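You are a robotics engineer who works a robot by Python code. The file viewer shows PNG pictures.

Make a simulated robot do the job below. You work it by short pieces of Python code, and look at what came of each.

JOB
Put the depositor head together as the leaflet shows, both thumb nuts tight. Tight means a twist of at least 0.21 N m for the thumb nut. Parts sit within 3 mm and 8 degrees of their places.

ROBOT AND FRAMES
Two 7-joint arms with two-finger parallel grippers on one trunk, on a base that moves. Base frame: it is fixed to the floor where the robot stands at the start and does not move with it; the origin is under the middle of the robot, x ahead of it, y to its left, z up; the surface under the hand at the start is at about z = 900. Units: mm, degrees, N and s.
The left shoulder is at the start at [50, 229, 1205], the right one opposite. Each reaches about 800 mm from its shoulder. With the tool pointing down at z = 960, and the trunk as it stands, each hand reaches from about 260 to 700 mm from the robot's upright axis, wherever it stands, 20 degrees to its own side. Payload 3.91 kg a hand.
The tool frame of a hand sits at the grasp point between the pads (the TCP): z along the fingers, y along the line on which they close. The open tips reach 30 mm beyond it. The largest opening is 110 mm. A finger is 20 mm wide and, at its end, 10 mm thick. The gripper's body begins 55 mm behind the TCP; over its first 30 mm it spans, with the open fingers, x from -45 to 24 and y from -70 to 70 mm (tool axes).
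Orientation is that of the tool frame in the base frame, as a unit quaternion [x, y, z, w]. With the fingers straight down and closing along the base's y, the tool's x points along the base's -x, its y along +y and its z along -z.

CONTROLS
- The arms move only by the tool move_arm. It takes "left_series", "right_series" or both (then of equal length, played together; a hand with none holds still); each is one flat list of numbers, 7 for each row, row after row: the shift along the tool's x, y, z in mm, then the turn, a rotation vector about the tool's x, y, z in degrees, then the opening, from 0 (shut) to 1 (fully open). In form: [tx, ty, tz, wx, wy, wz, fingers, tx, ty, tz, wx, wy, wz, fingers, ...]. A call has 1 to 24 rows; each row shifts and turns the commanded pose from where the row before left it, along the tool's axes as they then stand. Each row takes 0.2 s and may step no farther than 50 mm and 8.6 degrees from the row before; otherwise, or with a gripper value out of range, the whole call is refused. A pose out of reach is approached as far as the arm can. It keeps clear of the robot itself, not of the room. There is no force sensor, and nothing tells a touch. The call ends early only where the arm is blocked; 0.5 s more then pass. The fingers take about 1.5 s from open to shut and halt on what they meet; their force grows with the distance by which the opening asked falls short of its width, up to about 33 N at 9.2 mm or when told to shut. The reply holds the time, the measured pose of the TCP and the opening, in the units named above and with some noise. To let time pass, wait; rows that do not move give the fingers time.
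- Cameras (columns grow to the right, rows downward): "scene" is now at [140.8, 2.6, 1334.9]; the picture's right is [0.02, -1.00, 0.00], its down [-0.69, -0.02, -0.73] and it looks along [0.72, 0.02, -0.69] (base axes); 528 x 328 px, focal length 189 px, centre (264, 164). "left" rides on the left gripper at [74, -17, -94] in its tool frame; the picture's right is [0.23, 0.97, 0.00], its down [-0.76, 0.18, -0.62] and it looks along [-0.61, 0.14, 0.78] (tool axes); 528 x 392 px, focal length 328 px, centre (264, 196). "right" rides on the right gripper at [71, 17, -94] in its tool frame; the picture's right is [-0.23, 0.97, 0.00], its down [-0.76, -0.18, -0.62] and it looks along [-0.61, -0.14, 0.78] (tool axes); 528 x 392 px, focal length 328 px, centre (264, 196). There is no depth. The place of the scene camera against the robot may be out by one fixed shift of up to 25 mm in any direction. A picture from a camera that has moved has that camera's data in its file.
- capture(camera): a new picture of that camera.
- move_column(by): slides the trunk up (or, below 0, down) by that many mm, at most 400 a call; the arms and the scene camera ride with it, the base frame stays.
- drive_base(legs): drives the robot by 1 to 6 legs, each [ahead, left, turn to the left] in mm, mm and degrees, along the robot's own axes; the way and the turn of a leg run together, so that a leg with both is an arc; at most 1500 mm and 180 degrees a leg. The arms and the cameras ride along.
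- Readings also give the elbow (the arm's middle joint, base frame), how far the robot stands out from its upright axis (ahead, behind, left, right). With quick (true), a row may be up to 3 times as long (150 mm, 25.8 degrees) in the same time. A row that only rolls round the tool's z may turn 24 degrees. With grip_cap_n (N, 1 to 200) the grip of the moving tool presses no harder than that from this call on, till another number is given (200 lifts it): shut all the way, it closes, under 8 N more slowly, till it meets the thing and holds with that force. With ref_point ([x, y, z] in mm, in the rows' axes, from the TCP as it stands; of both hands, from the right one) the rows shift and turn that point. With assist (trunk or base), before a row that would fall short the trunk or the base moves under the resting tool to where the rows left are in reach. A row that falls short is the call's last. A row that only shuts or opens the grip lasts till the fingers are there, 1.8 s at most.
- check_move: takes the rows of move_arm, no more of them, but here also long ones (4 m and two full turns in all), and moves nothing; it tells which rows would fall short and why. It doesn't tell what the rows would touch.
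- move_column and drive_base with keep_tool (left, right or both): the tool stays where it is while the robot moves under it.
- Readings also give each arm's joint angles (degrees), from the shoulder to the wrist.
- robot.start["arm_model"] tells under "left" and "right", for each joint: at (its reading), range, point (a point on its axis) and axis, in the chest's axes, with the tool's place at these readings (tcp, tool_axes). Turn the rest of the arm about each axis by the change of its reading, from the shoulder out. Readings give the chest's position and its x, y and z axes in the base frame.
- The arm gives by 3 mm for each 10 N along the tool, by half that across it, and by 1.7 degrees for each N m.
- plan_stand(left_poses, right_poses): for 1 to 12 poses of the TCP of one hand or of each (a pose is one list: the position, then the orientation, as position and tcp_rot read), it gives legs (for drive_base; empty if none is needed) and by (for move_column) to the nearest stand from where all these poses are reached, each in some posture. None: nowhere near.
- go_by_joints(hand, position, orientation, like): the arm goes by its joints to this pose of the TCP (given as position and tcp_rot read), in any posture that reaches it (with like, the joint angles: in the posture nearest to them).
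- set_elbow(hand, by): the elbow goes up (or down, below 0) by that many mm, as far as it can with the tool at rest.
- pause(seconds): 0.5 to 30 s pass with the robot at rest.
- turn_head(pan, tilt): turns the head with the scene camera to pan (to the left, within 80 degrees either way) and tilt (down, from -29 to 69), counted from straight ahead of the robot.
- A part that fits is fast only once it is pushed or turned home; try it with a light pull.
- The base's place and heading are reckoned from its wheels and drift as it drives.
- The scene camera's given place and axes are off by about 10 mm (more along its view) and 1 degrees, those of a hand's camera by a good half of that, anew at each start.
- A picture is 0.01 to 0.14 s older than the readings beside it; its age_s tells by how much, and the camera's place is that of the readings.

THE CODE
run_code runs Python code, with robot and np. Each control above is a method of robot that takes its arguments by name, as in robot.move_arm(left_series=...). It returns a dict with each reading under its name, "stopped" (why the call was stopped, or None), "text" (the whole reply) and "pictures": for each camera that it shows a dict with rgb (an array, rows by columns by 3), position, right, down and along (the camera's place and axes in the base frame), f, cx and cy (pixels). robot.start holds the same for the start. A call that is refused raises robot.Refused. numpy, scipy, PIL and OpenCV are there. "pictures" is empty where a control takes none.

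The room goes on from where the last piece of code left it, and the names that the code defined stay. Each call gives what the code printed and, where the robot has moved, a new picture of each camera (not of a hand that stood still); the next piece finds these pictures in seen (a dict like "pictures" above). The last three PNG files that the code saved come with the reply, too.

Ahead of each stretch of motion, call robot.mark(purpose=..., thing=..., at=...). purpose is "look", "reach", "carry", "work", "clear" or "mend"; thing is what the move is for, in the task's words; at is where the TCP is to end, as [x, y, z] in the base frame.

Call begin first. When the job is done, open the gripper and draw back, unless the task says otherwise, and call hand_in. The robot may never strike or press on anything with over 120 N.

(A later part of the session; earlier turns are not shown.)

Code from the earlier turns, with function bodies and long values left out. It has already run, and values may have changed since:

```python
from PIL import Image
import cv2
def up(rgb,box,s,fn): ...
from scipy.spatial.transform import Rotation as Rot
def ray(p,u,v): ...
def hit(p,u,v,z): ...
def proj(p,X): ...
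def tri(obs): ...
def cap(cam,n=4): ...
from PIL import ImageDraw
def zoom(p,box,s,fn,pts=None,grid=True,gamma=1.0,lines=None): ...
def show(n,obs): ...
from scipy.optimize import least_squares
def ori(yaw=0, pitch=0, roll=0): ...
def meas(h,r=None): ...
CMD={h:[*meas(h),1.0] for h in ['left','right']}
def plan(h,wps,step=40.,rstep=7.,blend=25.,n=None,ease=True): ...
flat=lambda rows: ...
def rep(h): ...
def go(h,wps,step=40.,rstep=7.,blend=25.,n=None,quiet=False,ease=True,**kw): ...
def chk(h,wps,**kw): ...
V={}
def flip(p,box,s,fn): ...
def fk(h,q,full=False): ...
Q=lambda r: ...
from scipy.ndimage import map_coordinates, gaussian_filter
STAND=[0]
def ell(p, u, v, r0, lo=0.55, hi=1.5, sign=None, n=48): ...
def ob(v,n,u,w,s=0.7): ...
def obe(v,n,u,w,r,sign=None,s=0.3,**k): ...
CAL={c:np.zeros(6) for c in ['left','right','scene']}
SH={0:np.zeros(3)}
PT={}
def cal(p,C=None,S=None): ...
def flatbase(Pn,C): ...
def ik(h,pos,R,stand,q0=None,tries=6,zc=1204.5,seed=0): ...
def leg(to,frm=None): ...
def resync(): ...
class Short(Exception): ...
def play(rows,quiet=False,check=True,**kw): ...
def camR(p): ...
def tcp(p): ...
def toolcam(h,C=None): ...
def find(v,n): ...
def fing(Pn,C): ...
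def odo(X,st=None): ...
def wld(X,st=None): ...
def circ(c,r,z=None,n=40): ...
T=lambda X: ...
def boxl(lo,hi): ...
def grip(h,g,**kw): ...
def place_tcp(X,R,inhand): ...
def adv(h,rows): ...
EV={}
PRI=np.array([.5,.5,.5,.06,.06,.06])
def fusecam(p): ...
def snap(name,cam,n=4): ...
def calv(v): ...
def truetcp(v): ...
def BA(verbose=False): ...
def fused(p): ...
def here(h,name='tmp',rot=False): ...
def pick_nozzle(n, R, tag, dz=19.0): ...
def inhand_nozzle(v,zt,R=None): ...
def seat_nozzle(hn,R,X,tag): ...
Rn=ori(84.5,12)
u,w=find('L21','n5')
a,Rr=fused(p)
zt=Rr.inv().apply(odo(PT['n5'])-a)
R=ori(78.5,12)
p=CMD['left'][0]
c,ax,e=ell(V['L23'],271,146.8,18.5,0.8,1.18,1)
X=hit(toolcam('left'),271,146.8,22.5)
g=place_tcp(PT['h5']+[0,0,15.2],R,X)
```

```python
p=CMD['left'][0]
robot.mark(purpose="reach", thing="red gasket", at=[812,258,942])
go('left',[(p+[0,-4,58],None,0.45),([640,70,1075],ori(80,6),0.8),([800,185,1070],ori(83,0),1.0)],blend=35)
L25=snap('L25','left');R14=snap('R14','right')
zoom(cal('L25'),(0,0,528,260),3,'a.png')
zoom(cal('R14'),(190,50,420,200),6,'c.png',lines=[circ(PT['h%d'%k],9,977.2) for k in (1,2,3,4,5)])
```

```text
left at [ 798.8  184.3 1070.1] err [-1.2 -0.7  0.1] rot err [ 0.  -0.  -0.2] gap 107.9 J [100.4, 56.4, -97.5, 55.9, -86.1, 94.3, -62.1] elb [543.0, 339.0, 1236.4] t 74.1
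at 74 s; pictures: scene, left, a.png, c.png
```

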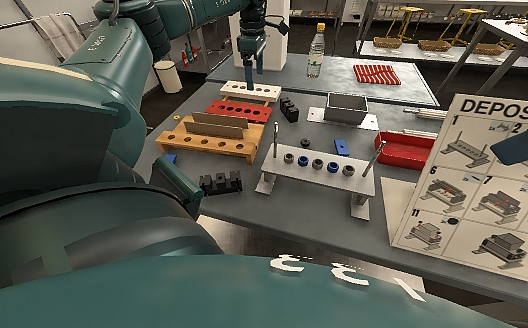

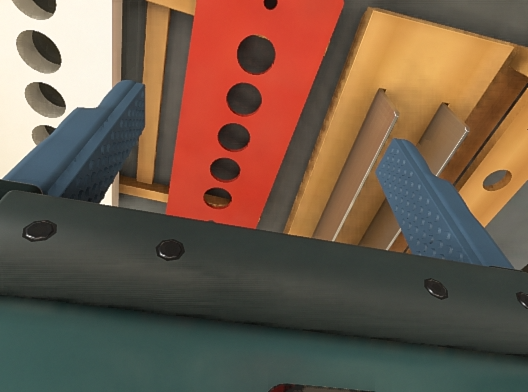

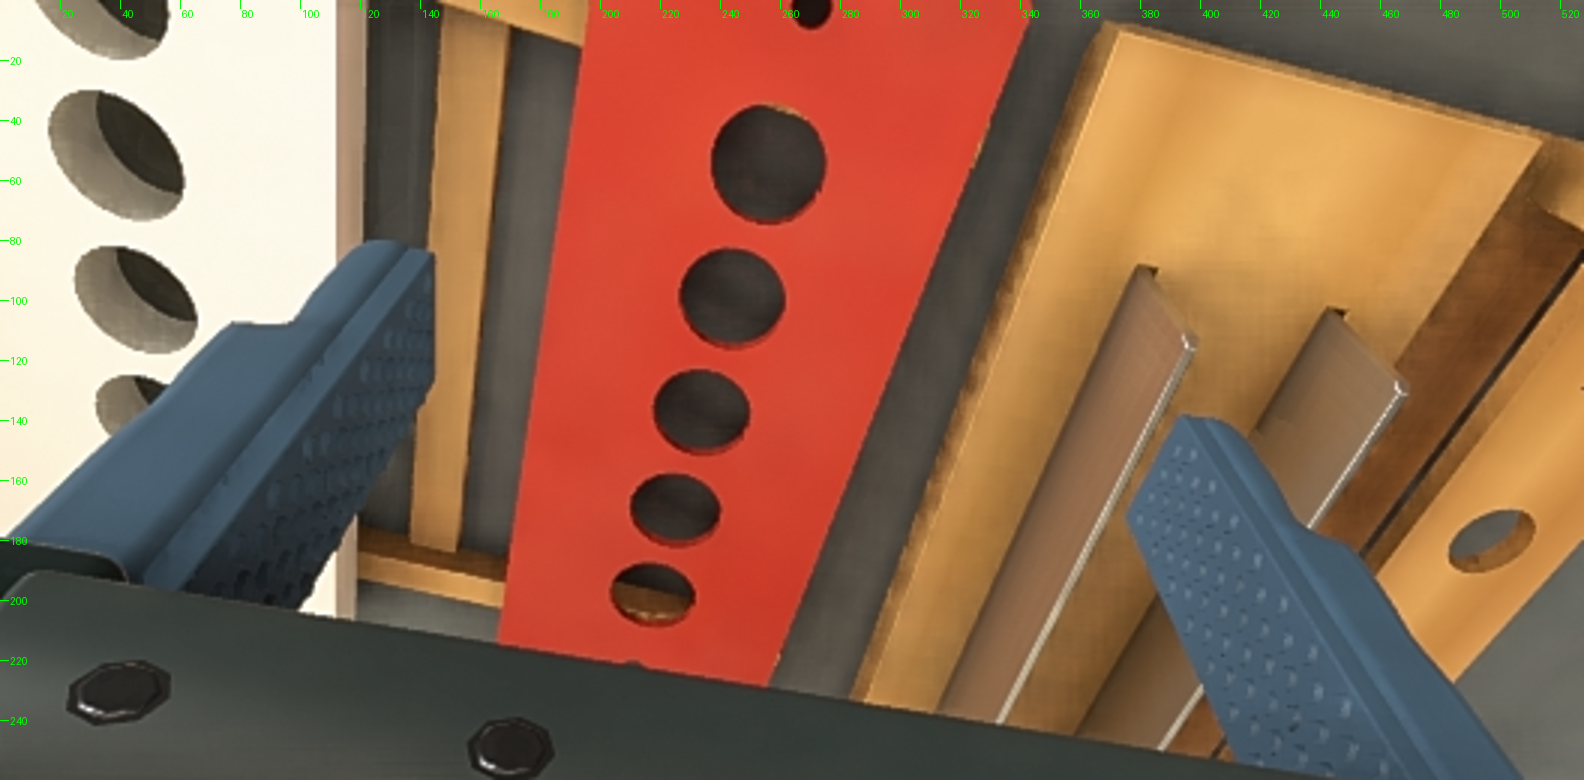

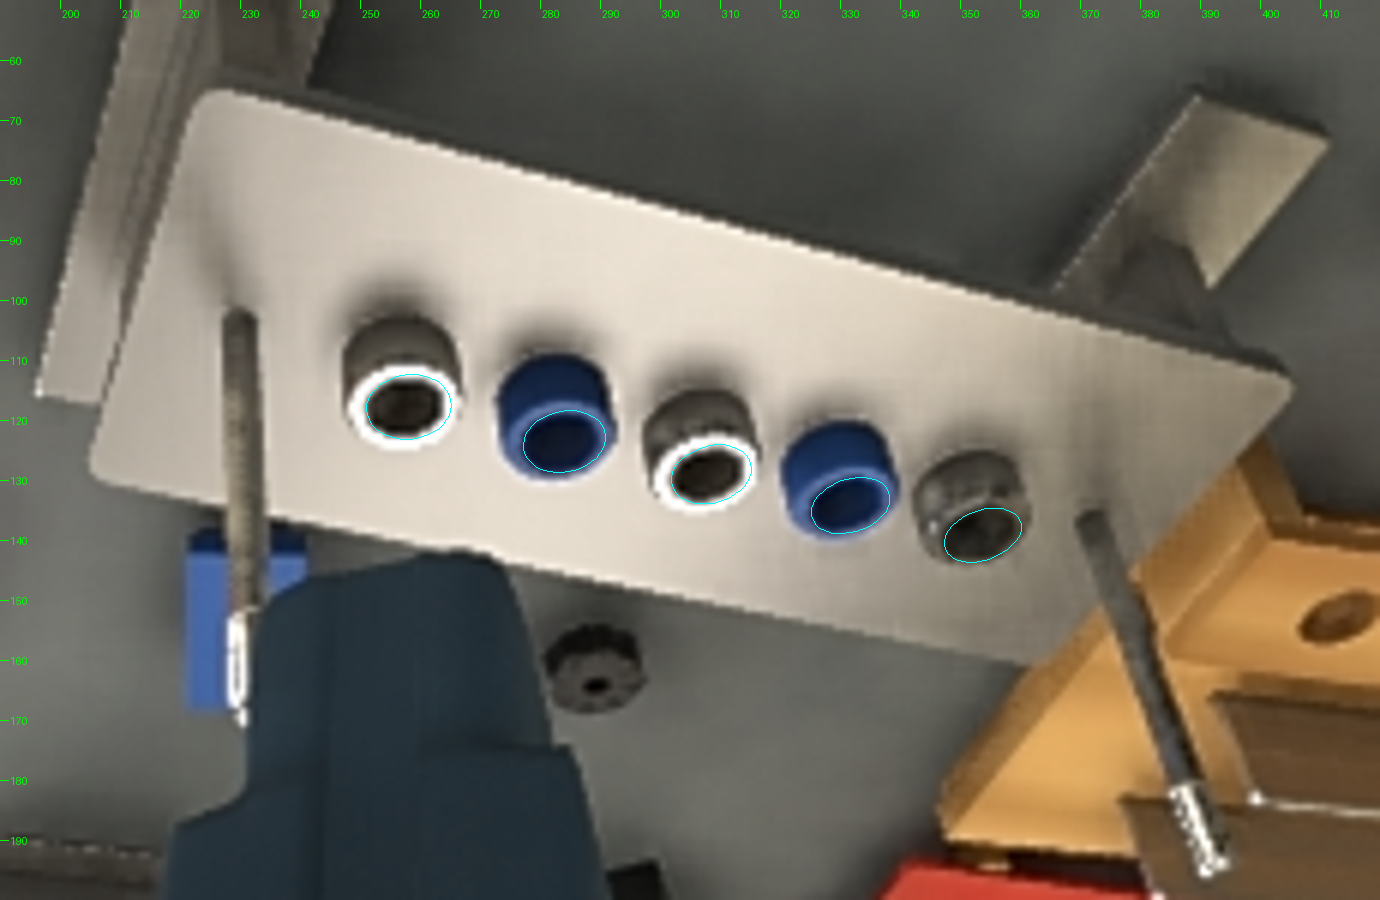

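```python
def seg(a,b,n=None):
    a=np.array(a,float);b=np.array(b,float); n=n or max(int(np.linalg.norm(b-a)/3),3)
    t=(np.arange(n)+0.5)[:,None]/n; P_=a+(b-a)*t; return np.stack([P_,P_+(b-a)/np.linalg.norm(b-a)*0.1],1)
def ring(c,r,n=36,a0=0,a1=360):
    t=np.radians(a0+(a1-a0)*(np.arange(n)+.5)/n); f=lambda t:np.c_[c[0]+r*np.cos(t),c[1]+r*np.sin(t),np.full(n,float(c[2]))]
    return np.stack([f(t),f(t+0.01)],1)
def pose(M,x,y,z,yaw,rx=0,ry=0):
    R=Rot.from_euler('zyx',[0,ry,rx],degrees=True); R=Rot.from_euler('z',yaw,degrees=True)*R
    return M@R.as_matrix().T+[x,y,z]
def handmask(p,gap=None):
    # pixels taken by the hand's own fingers and body
    h=p['cam']; gap=p.get('gap',110) if gap is None else gap; q=toolcam(h); m=np.zeros((392,528),np.uint8)
    for s in (1,-1):
        for (y0,y1,z0,z1,w) in [(0,11,10,30.5,10.8),(0,18,-55,14,12)]:
            B=np.array([[x,s*(gap/2+y),z] for x in(-w,w) for y in(y0,y1) for z in(z0,z1)])
            cv2.fillConvexPoly(m,cv2.convexHull(proj(q,B).astype(np.int32)),1)
    cv2.fillPoly(m,[np.array([[0,186],[528,266],[528,392],[0,392]] if h=='left' else [[0,316],[470,234],[528,300],[528,392],[0,392]],np.int32)],1)
    return cv2.dilate(m,np.ones((5,5),np.uint8))>0
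def fit(views,x0,sig,search=(5,2.5,1.5),mask=True,draw=None,minG=4,fs=0.3,quiet=False):
    # views: list of (camera(x) or camera, model(x) -> N x 2 x 3)
    x0=np.array(x0,float); x=x0.copy(); sig=np.array(sig,float); prep=[]
    for cam,mod in views:
        q=cam(x) if callable(cam) else cam
        prep.append((gaussian_filter(q['rgb'].astype(float),(0.6,0.6,0)),handmask(q) if mask and q['cam']!='scene' else np.zeros(q['rgb'].shape[:2],bool)))
    for w in search:
        T=[]
        for (cam,mod),(im,mk) in zip(views,prep):
            q=cam(x) if callable(cam) else cam; M=mod(x); a=proj(q,M[:,0]); d=proj(q,M[:,1])-a; d/=np.linalg.norm(d,axis=1)[:,None]; nn=np.c_[-d[:,1],d[:,0]]
            H,W=mk.shape; ok=(a[:,0]>2)&(a[:,0]<W-3)&(a[:,1]>2)&(a[:,1]<H-3)&((M[:,0]-q['position'])@q['along']>5)
            ok[ok]&=~mk[a[ok,1].astype(int),a[ok,0].astype(int)]
            s=np.arange(-w,w+.01,0.1); xy=a[:,None]+s[None,:,None]*nn[:,None]-0.5
            g=np.zeros(xy.shape[:2])
            for k in range(3):
                f=lambda o:map_coordinates(im[...,k],[xy[...,1]+o*nn[:,None,1],xy[...,0]+o*nn[:,None,0]],order=1,mode='nearest')
                g+=(f(.5)-f(-.5))**2
            g=np.sqrt(g); gs=gaussian_filter(g,(0,3)); j=np.argmax(gs*(1-0.3*(s/w)**2),1)
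            for _ in range(6):
                i_=np.arange(len(j)); j=np.where(gs[i_,np.minimum(j+1,len(s)-1)]>gs[i_,j],j+1,np.where(gs[i_,np.maximum(j-1,0)]>gs[i_,j],j-1,j))
            ok&=(gs[np.arange(len(j)),j]>minG)&(j>0)&(j<len(s)-1)
            T.append((ok,a+s[j][:,None]*nn,nn))
        def res(x):
            o=[]
            for (cam,mod),(ok,t,nn) in zip(views,T):
                q=cam(x) if callable(cam) else cam; d=((proj(q,mod(x)[:,0])-t)*nn).sum(1)[ok]/fs
                o.append(np.sign(d)*np.sqrt(np.log1p(d*d))*0.7)
            return np.concatenate(o+[(x-x0)/sig])
        sol=least_squares(res,x,x_scale=np.minimum(sig,1)); x=sol.x
    sd=np.sqrt(np.diag(np.linalg.pinv(sol.jac.T@sol.jac))); info=[]
    for (cam,mod),(ok,t,nn) in zip(views,T):
        q=cam(x) if callable(cam) else cam; d=((proj(q,mod(x)[:,0])-t)*nn).sum(1)[ok]; info.append((int(ok.sum()),round(float(np.median(np.abs(d))),2) if ok.any() else None))
    if not quiet:
        with np.printoptions(precision=2): print('fit',x,'+-',sd,info)
    if draw:
        for k,(box,s,fn,*gm) in draw.items():
            cam,mod=views[k]; q=cam(x) if callable(cam) else cam; zoom(q,box,s,fn,gamma=gm[0] if gm else 1); im=Image.open(fn); d=ImageDraw.Draw(im)
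            for (u,v),o in zip(proj(q,mod(x)[:,0]),T[k][0]):
                X_,Y_=(u-box[0])*s,(v-box[1])*s; d.ellipse([X_-1,Y_-1,X_+1,Y_+1],fill=(0,255,255) if o else (255,0,255))
            im.save(fn)
    return x
# part frames: x across the head (depth), y along the row of holes
def m_plate(rh,hw,rs=5,ks=range(-2,3),ends=None,L=112):
    M=[ring([0,36*k,0],rh) for k in ks]+[ring([0,s*107.7,0],rs,20) for s in(-1,1)]+[seg([s*hw,-L,0],[s*hw,L,0]) for s in(-1,1)]
    if ends: M+=[seg([-hw+8,s*ends,0],[hw-8,s*ends,0]) for s in(-1,1)]
    return np.concatenate(M)
q=cal('L25'); print([hit(q,u,v,918) for u,v in [(256,55),(231.5,137),(217.5,198),(195,10),(166,210),(341,10),(257,225)]])
mg=lambda x:pose(m_plate(x[4],x[5],x[6]),*x[:4])
xg=fit([(cal('L25'),mg),(cal('L2'),mg)],[810,265,917,-6,13.5,48,4.8],[10,10,5,5,2,5,1],search=(8,4,2,1.5),draw={0:((130,0,380,240),4,'a.png'),1:((0,60,150,210),6,'b.png')})
mb=lambda x:pose(np.concatenate([seg([s*x[4],-112,0],[s*x[4],112,0]) for s in(-1,1)]+[seg([-40,s*x[5],0],[40,s*x[5],0]) for s in(-1,1)]+[ring([0,36*k,0],x[6]) for k in range(-2,3)]),*x[:4])
xb=fit([(calv('L1'),mb),(calv('R4'),mb),(calv('R0'),mb),(calv('L0'),mb)],[*PT['h3'],-11.2,52,130,11],[2,2,2,1,5,8,1],search=(5,2.5,1.5),draw={0:((0,0,300,200),4,'c.png')})
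```

```text
[array([805.6, 191.5, 918. ]), array([820. , 261.1, 918. ]), array([830.4, 330.9, 918. ]), array([849.3, 167.2, 918. ]), array([882.4, 352.7, 918. ]), array([751.3, 156.2, 918. ]), array([787.8, 363.7, 918. ])]
fit [817.96 263.59 915.06 -10.05  14.18  48.13   4.37] +- [0.03 0.1  0.19 0.03 0.04 0.05 0.1 ] [(315, 0.1), (22, 0.41)]
fit [512.29  -0.94 962.42 -11.21  52.1  129.93  10.93] +- [0.06 0.03 0.09 0.02 0.04 0.06 0.03] [(298, 0.1), (353, 0.1), (219, 0.1), (300, 0.1)]
at 74 s; pictures: a.png, b.png, c.png
```

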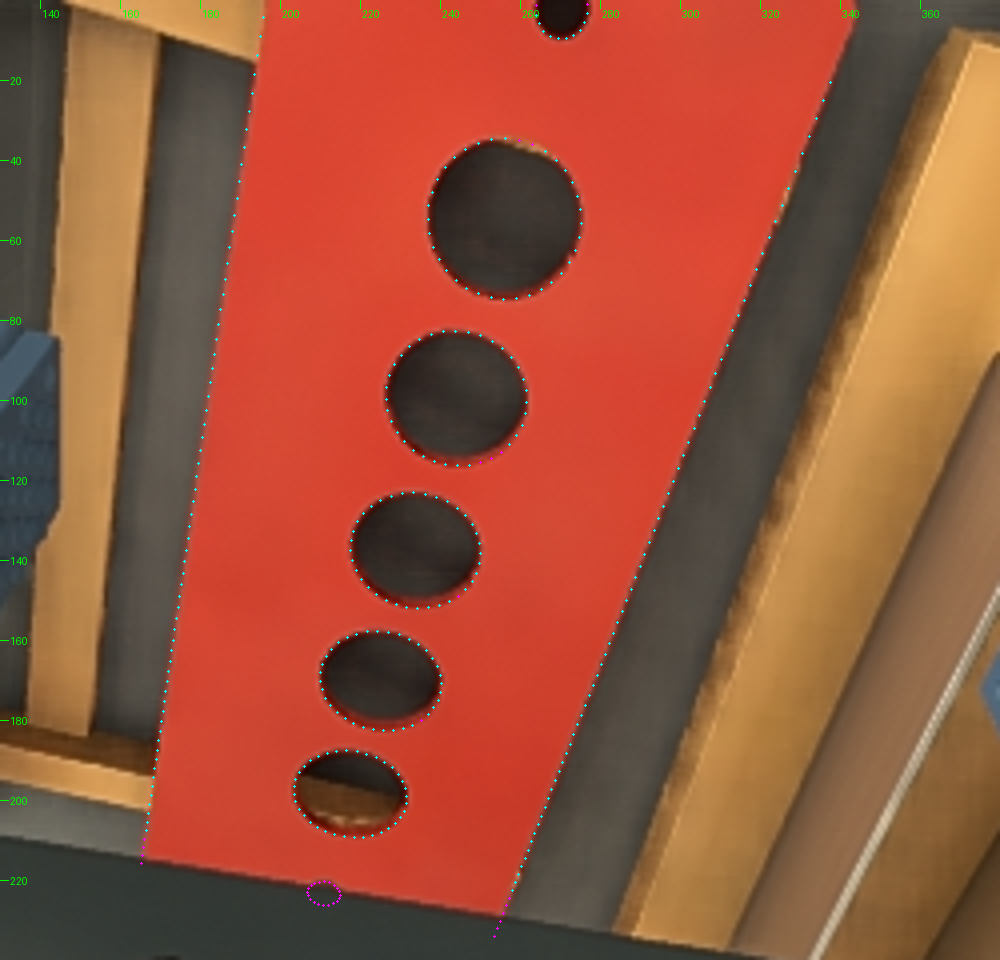

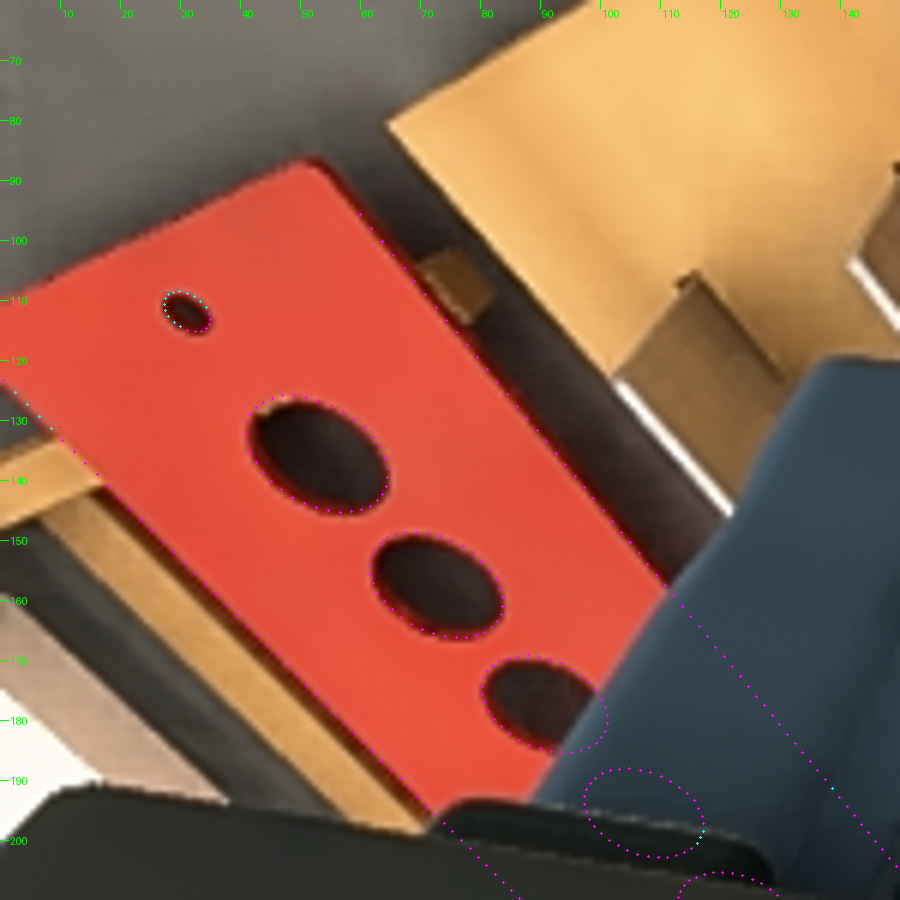

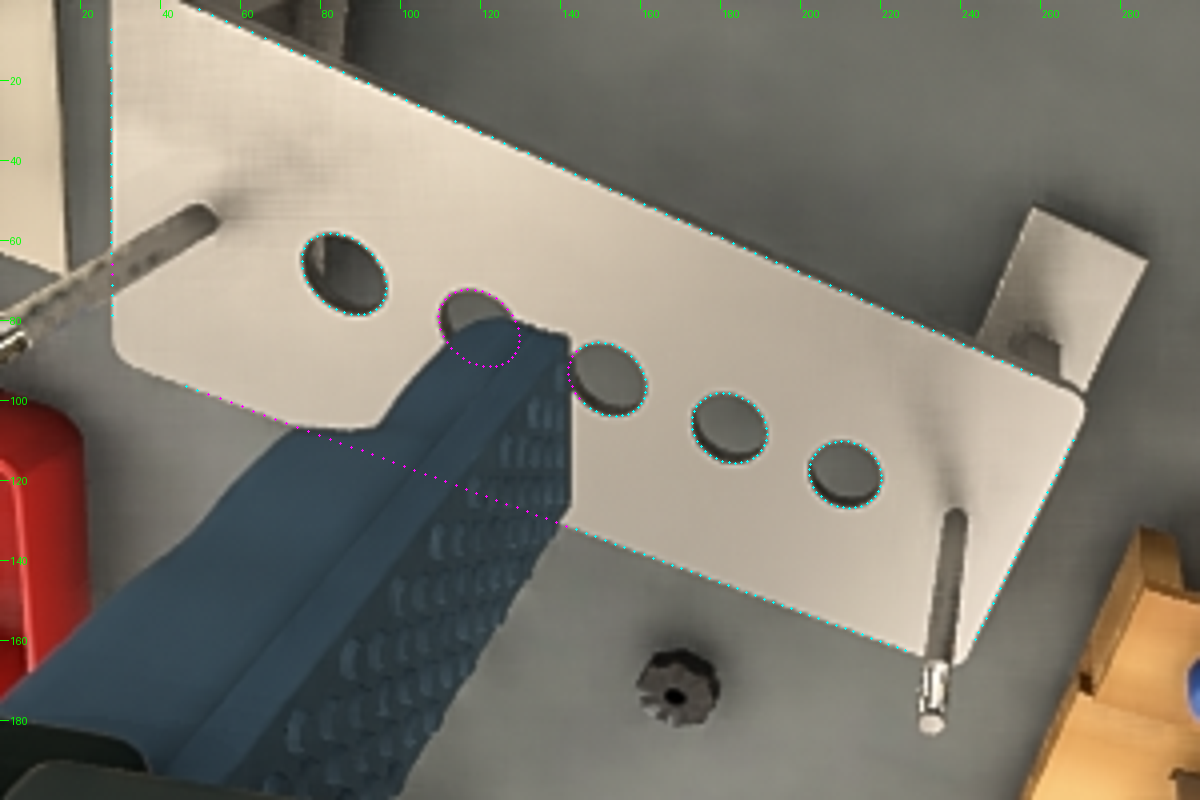

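```python
def loc(X,x): return Rot.from_euler('z',-x[3],degrees=True).apply(np.asarray(X)-x[:3])
X,e=tri([(cal('L25'),373,11),(calv('L23'),33,113.8),(calv('L2'),64.3,80.5)]); print('holder corner',X,e)
print([loc(hit(q,u,v,X[2]),xg) for u,v in [(373,11),(330,127),(290,232)]],[loc(hit(q,u,v,902),xg) for u,v in [(323,127),(160,100),(121,100)]])
dy=SH[1][2]; Rg=ori(90+xg[3]-dy)
here('left',rot=True)
g=odo(xg[:3])+[0,0,24.5]; print(g)
robot.mark(purpose="reach", thing="red gasket", at=g.tolist())
go('left',[(g+[0,0,75],Rg,0.97),(g+[0,0,18],Rg,0.96)],step=30)
L26=here('left','L26')
x=fit([(cal('L26'),mg)],xg,[3,3,3,1,.05,.05,.05],draw={0:((50,0,480,260),3,'a.png')})
print(x[:4]-xg[:4],CMD['left'][0]-g)
```

```text
holder corner [728.8 154.6 916.9] [[0.7, 0.3], [-1.1, -0.7], [0.6, 0.4]]
[array([ -68.3, -122.9,    1.8]), array([-75.5, -34.4,   1.8]), array([-84.9,  94.5,   1.8])] [array([-74.9, -26.1, -13.1]), array([ 67.7, -10.5, -13.1]), array([ 99.3,  -1.1, -13.1])]
[820.2 259.3 939.6]
left at [820.7 258.2 959.5] err [ 0.5 -1.1  1.9] rot err [0.2 0.1 0.1] gap 107.9 J [86.5, 59.3, -97.4, 46.3, -84.1, 81.3, -78.0] elb [536.3, 353.1, 1192.4] t 75.9
fit [817.7  264.01 915.86 -10.01  14.31  48.1    4.37] +- [0.02 0.06 0.1  0.04 0.02 0.04 0.05] [(195, 0.1)]
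[-0.3  0.4  0.8  0. ] [ 0.4 -1.4 19.3]
at 76 s; pictures: scene, left, a.png
```

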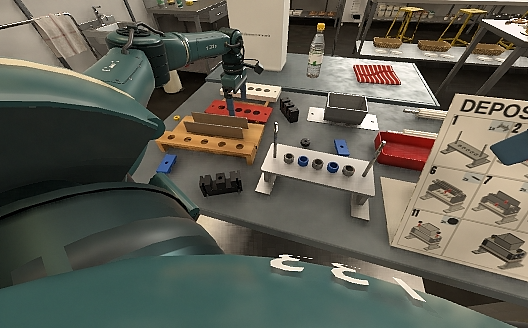

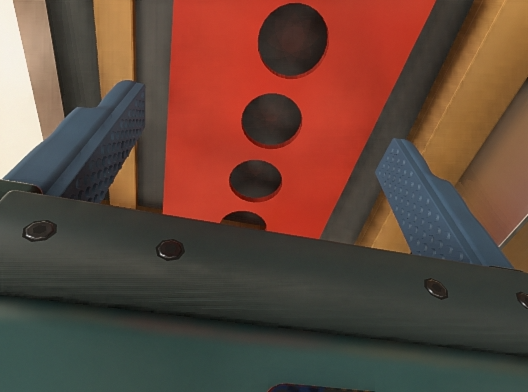

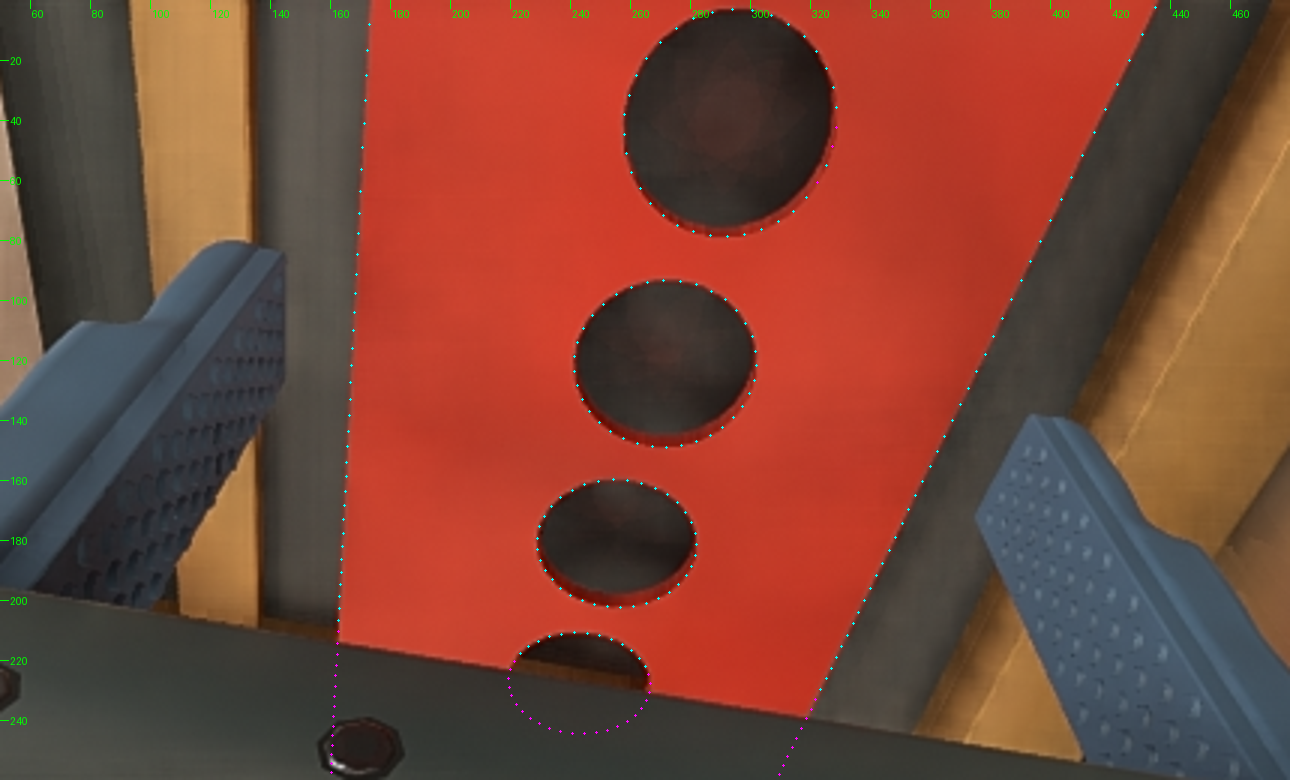

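```python
g=odo(x[:3])+[0,0,24.3]
go('left',[(g,Rg)],n=2,quiet=True)
L27=here('left','L27')
def toolview(v):
    # the camera of that picture in the tool's own frame
    p=V[v] if isinstance(v,str) else v; q=toolcam(p['cam']); q.update(rgb=p['rgb'],gap=p['gap']); return q
# level frame at the tool: x = away from the camera, z = up (tool pointing down)
def intool(M): return M*np.array([-1,1,-1])
mh=lambda x:intool(pose(m_plate(14.25,48.1,4.4),*x[:6]))
xh=fit([(toolview('L27'),mh)],[0,0,-24.3,-90,0,0],[3,3,3,1,.2,.2],search=(6,3,1.5))
```

```text
fit [ -0.4   -0.77 -24.17 -89.97  -0.06   0.08] +- [0.04 0.03 0.07 0.04 0.08 0.11] [(165, 0.15)]
at 77 s; pictures: scene, left
```

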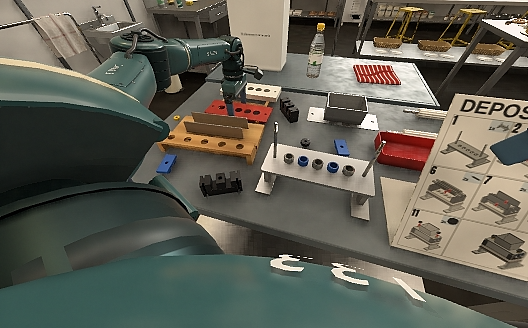

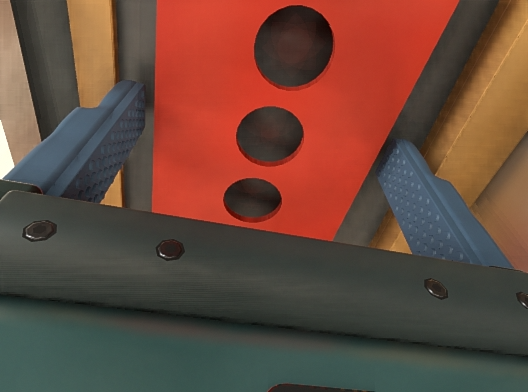

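```python
grip('left',0.0)
B0=np.array([512.3,-0.95,962.3,-11.2])
Rb=ori(90+B0[3]-dy); gb=odo(B0[:3]); 
robot.mark(purpose="carry", thing="red gasket", at=[gb[0],gb[1],992])
p=CMD['left'][0]
go('left',[(p+[0,0,70],None),([700,150,1120],Rb),([gb[0]+20,gb[1]+15,1125],Rb),([gb[0],gb[1],1108],Rb)],blend=50,step=35)
L28=here('left','L28');R15=snap('R15','right')
xh=fit([(toolview('L28'),mh)],xh,[3,3,3,1,1,1],search=(4,2,1.5),draw={0:((50,0,480,260),3,'a.png')})
zoom(cal('R15'),(190,50,470,260),5,'c.png',pts=[PT['sLtop'],PT['sRtop']])
```

```text
gap 95.3 t 77.7
left at [ 510.2   -7.2 1107.5] err [-2.2 -4.5 -0.5] rot err [ 0.2 -0.   0.2] gap 95.3 J [105.7, 46.5, -92.3, 111.5, -76.5, 94.7, -0.3] elb [546.6, 287.7, 1268.6] t 81.3
fit [ -0.17   0.02 -24.46 -89.93  -0.22   0.55] +- [0.06 0.04 0.09 0.05 0.11 0.16] [(136, 0.22)]
at 81 s; pictures: scene, left, a.png, c.png
```

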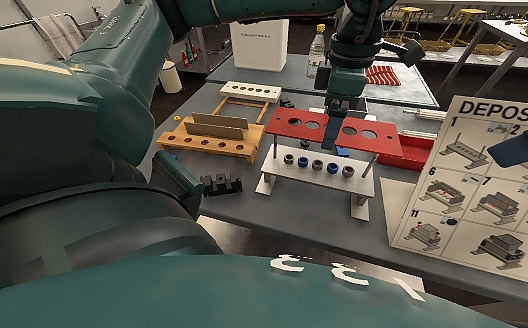

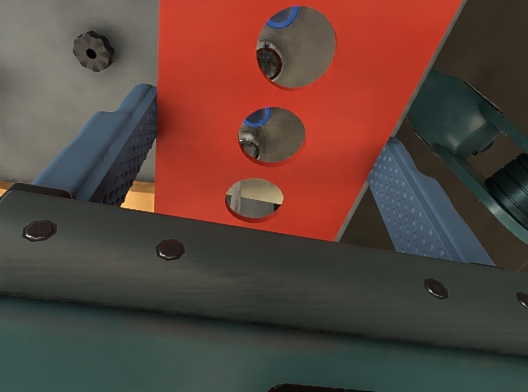

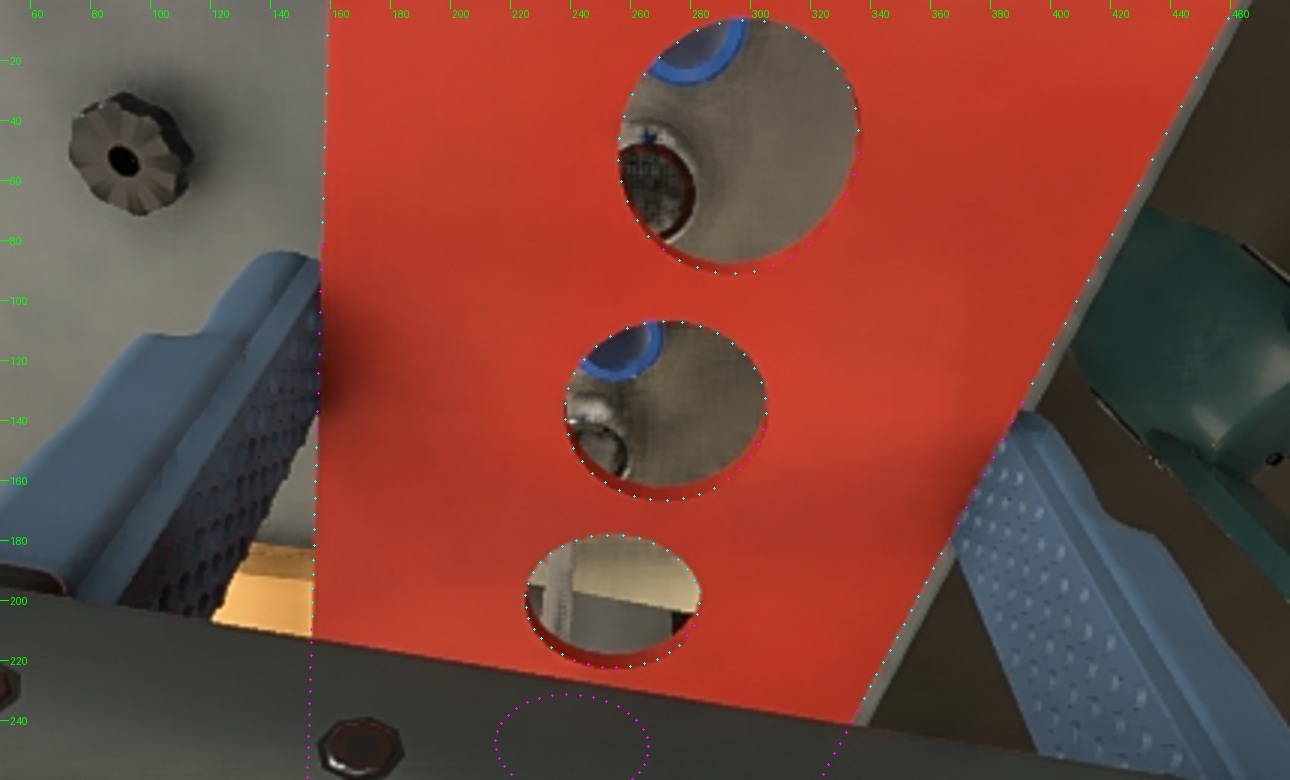

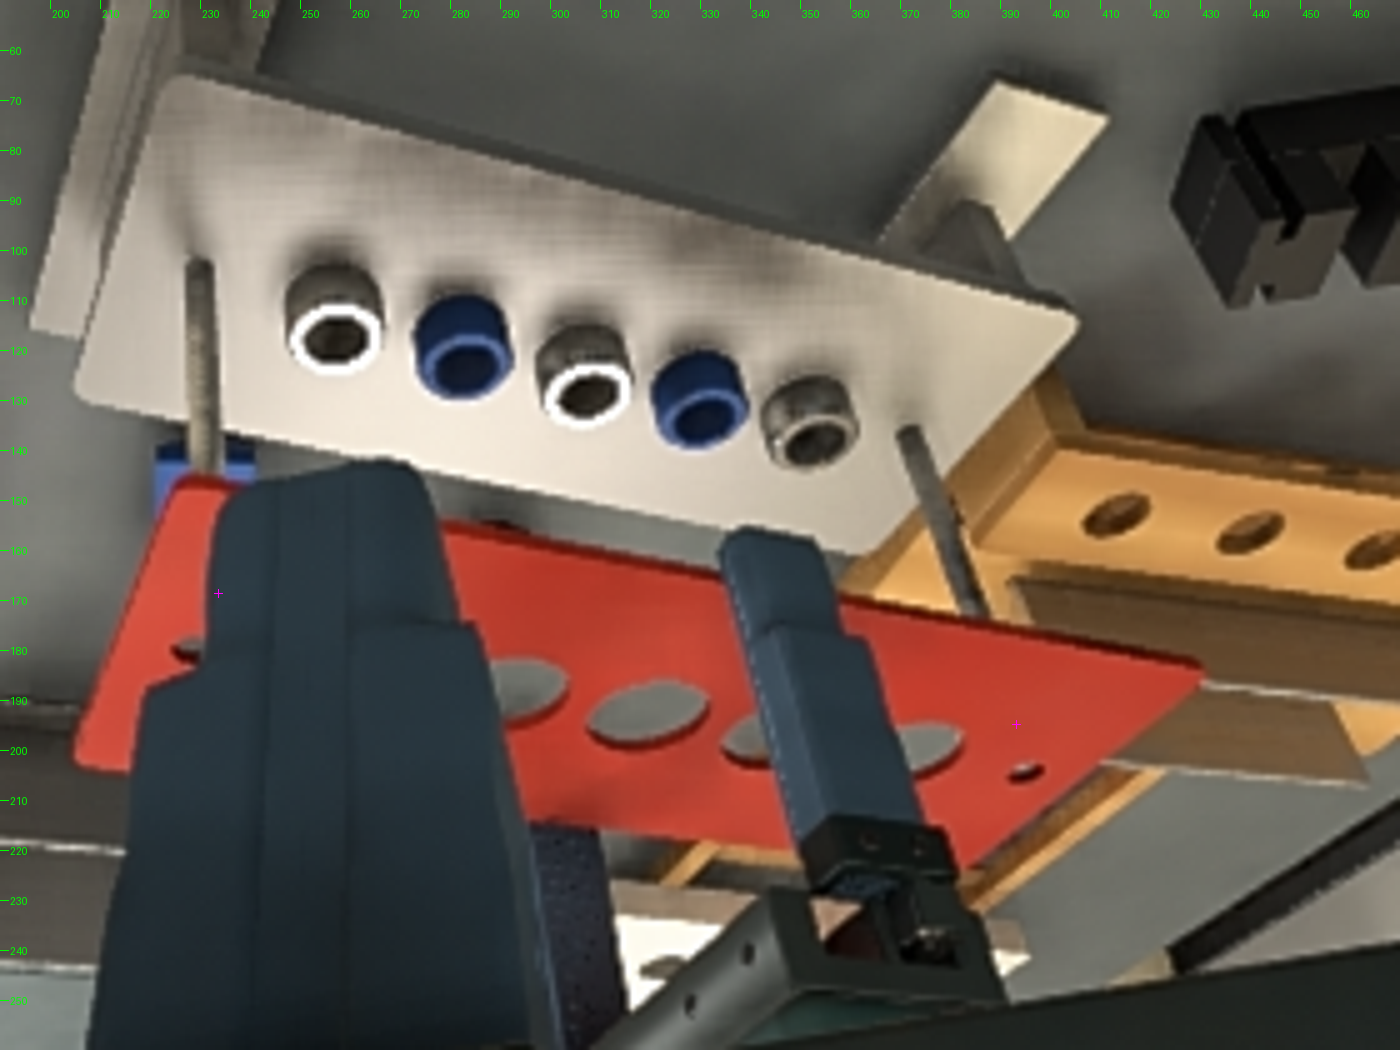

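```python
def camE(v):
    p=V[v]; c=p['cam']; return lambda x:cal(p,{**CAL,c:CAL[c]+x[:6]})
def locate_pts(v,pts,sig=PRI):
    # the view's own small error from known points: {name:(u,v,sigma)}
    cam=camE(v); N=list(pts); o=np.array([pts[n] for n in N])
    f=lambda x:np.r_[((proj(cam(x),np.array([PT[n] for n in N]))-o[:,:2])/o[:,2:]).ravel(),x/sig]
    s=least_squares(f,np.zeros(6)); EV[v]=s.x
    with np.printoptions(precision=2): print('view error',v,s.x,'res',(s.fun[:-6].reshape(-1,2)*o[:,2:]).ravel())
def spot(v,n,r,sign=1,lo=0.6,hi=1.4,at=None):
    u,w=proj(cal(v),PT[n]) if at is None else at
    c,ax,e=ell(V[v],u,w,r,lo,hi,sign); c,ax,e=ell(V[v],*c,r,lo,hi,sign); print(v,n,'pred',np.array([u,w]),'got',c.round(2).tolist(),ax,round(e,2)); return (c[0],c[1],0.3)
baseM=pose(np.concatenate([seg([s*52.1,-112,0],[s*52.1,112,0]) for s in(-1,1)]+[seg([-40,s*129.9,0],[40,s*129.9,0]) for s in(-1,1)]),*B0)
def held(v,xh):
    # the held part's frame in the world: centre, and its tilt and yaw
    p,R=truetcp(v); F=np.diag([-1.,1,-1]); Rl=(Rot.from_euler('z',xh[3],degrees=True)*Rot.from_euler('zyx',[0,xh[5],xh[4]],degrees=True)).as_matrix()
    return p+R.apply(F@xh[:3]),Rot.from_matrix(R.as_matrix()@F@Rl)
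locate_pts('L28',{'nut1':spot('L28','nut1',5)})
c,Rp=held('L28',xh); print('by left',c-B0[:3],Rp.as_euler('ZYX',degrees=True).round(2).tolist())
EV['R15']=fit([(camE('R15'),lambda x:baseM)],np.zeros(6),PRI,search=(3,1.5))
mg2=lambda x:pose(m_plate(14.25,48.1,4.4,ends=x[6]),*x[:6])
x=fit([(calv('R15'),mg2)],[*c,Rp.as_euler('ZYX',degrees=True)[0],0,0,126],[3,3,.3,1,.3,.5,3],search=(2.5,1.5),draw={0:((190,130,450,240),6,'a.png')}); print('by right',x[:3]-B0[:3])
zoom(calv('L28'),(200,0,360,240),5,'b.png',lines=[circ(PT['h%d'%k],9,977.2) for k in (2,3,4,5)]+[[PT['sLtop']+[s*3.9,-s*0.8,0],PT['sLtop']+[s*3.9,-s*0.8,-104]] for s in(1,-1)]+[baseM[-27:,0]])
```

```text
L28 nut1 pred [91.3 55.1] got [91.31, 53.84] [5.9 4.2] 0.01
view error L28 [-0.08  0.56  0.19 -0.05  0.   -0.02] res [-0.02  0.17]
by left [ -2.   -3.8 120.6] [-10.87, 0.59, 0.04]
fit [ 0.52 -0.22  0.9   0.02  0.01  0.01] +- [0.34 0.34 0.29 0.04 0.04 0.04] [(174, 0.12)]
fit [ 511.24   -5.06 1082.97  -10.69    0.2     0.16  124.07] +- [0.38 0.21 0.27 0.15 0.12 0.12 0.3 ] [(196, 0.12)]
by right [ -1.1  -4.1 120.7]
at 81 s; pictures: a.png, b.png
```

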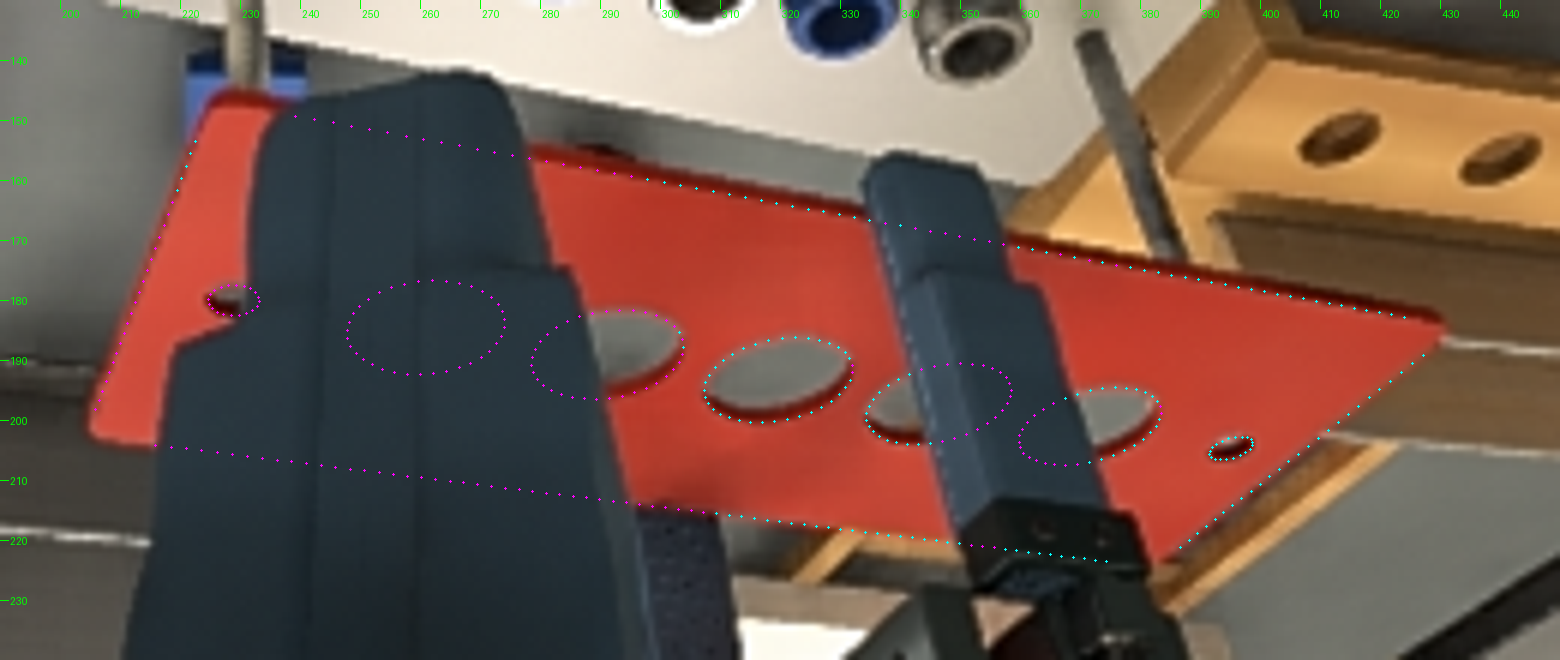

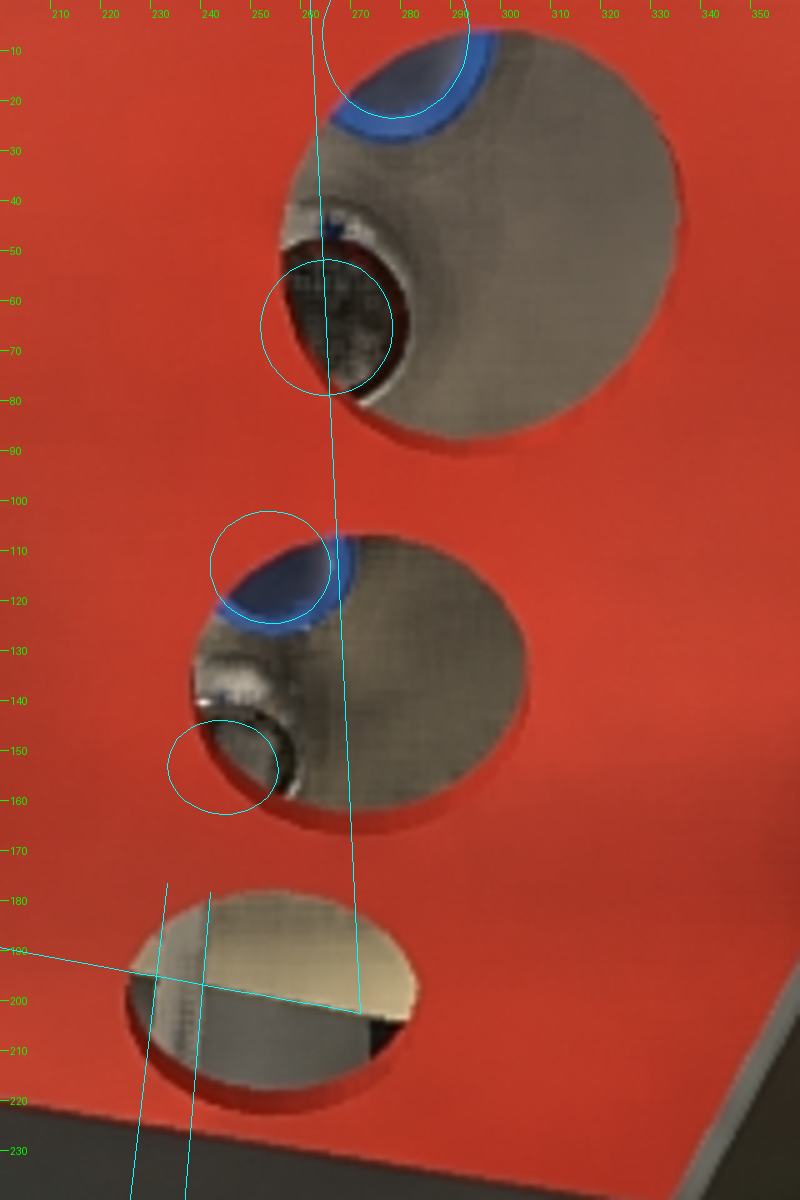

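```python
def nudge(h,d,dyaw=0,g=None,n=None,step=25,dR=None,**kw):
    p,R,_=CMD[h]; d=Rot.from_euler('z',-SH[STAND[0]][2],degrees=True).apply(d)
    R2=Rot.from_euler('z',dyaw,degrees=True)*R
    if dR is not None: R2=dR*R2
    return go(h,[(p+d,R2,g)],n=n,step=step,quiet=True,**kw)
def plate_state(v,xh,mh,marks={'nut1':5}):
    x=fit([(toolview(v),mh)],xh,[2,2,2,1,1,1],search=(3,1.5),quiet=True)
    locate_pts(v,{n:spot(v,n,r) for n,r in marks.items()})
    c,Rp=held(v,x); e=Rp.as_euler('ZYX',degrees=True)
    with np.printoptions(precision=2): print('in hand',x,'\noffset',c-B0[:3],'yaw err',round(e[0]-B0[3],2),'tilt',e[1:])
    return c-B0[:3],e[0]-B0[3],x
nudge('left',[1.8,3.9,-9.5],-0.33,n=2)
L29=snap('L29','left'); d,dyaw,x=plate_state('L29',xh,mh)
def by_right(tag,c,yaw,m,box=(190,110,450,240)):
    snap(tag,'right'); EV[tag]=fit([(camE(tag),lambda x:baseM)],np.zeros(6),PRI,search=(3,1.5),quiet=True)
    x=fit([(calv(tag),lambda x:pose(m,*x[:6]))],[*c,yaw,0,0],[3,3,.3,1,.3,.5],search=(2.5,1.5),draw={0:(box,6,'a.png')},quiet=True)
    with np.printoptions(precision=2): print('by right',x[:3]-B0[:3],x[3]-B0[3],x[4:])
by_right('R16',d+B0[:3],dyaw+B0[3],m_plate(14.25,48.1,4.4,ends=124))
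```

```text
L29 nut1 pred [90.2 55. ] got [90.75, 55.62] [6.1 4.3] 0.08
view error L29 [-0.19 -0.21 -0.19  0.02 -0.02  0.  ] res [-0.06 -0.06]
in hand [ -0.19   0.04 -24.4  -89.93  -0.16   0.48] 
offset [  1.87   0.75 111.12] yaw err -0.18 tilt [ 0.46 -0.46]
by right [  2.92  -0.11 111.28] 0.2486610145686079 [-0.03  0.01]
at 82 s; pictures: scene, left, a.png
```

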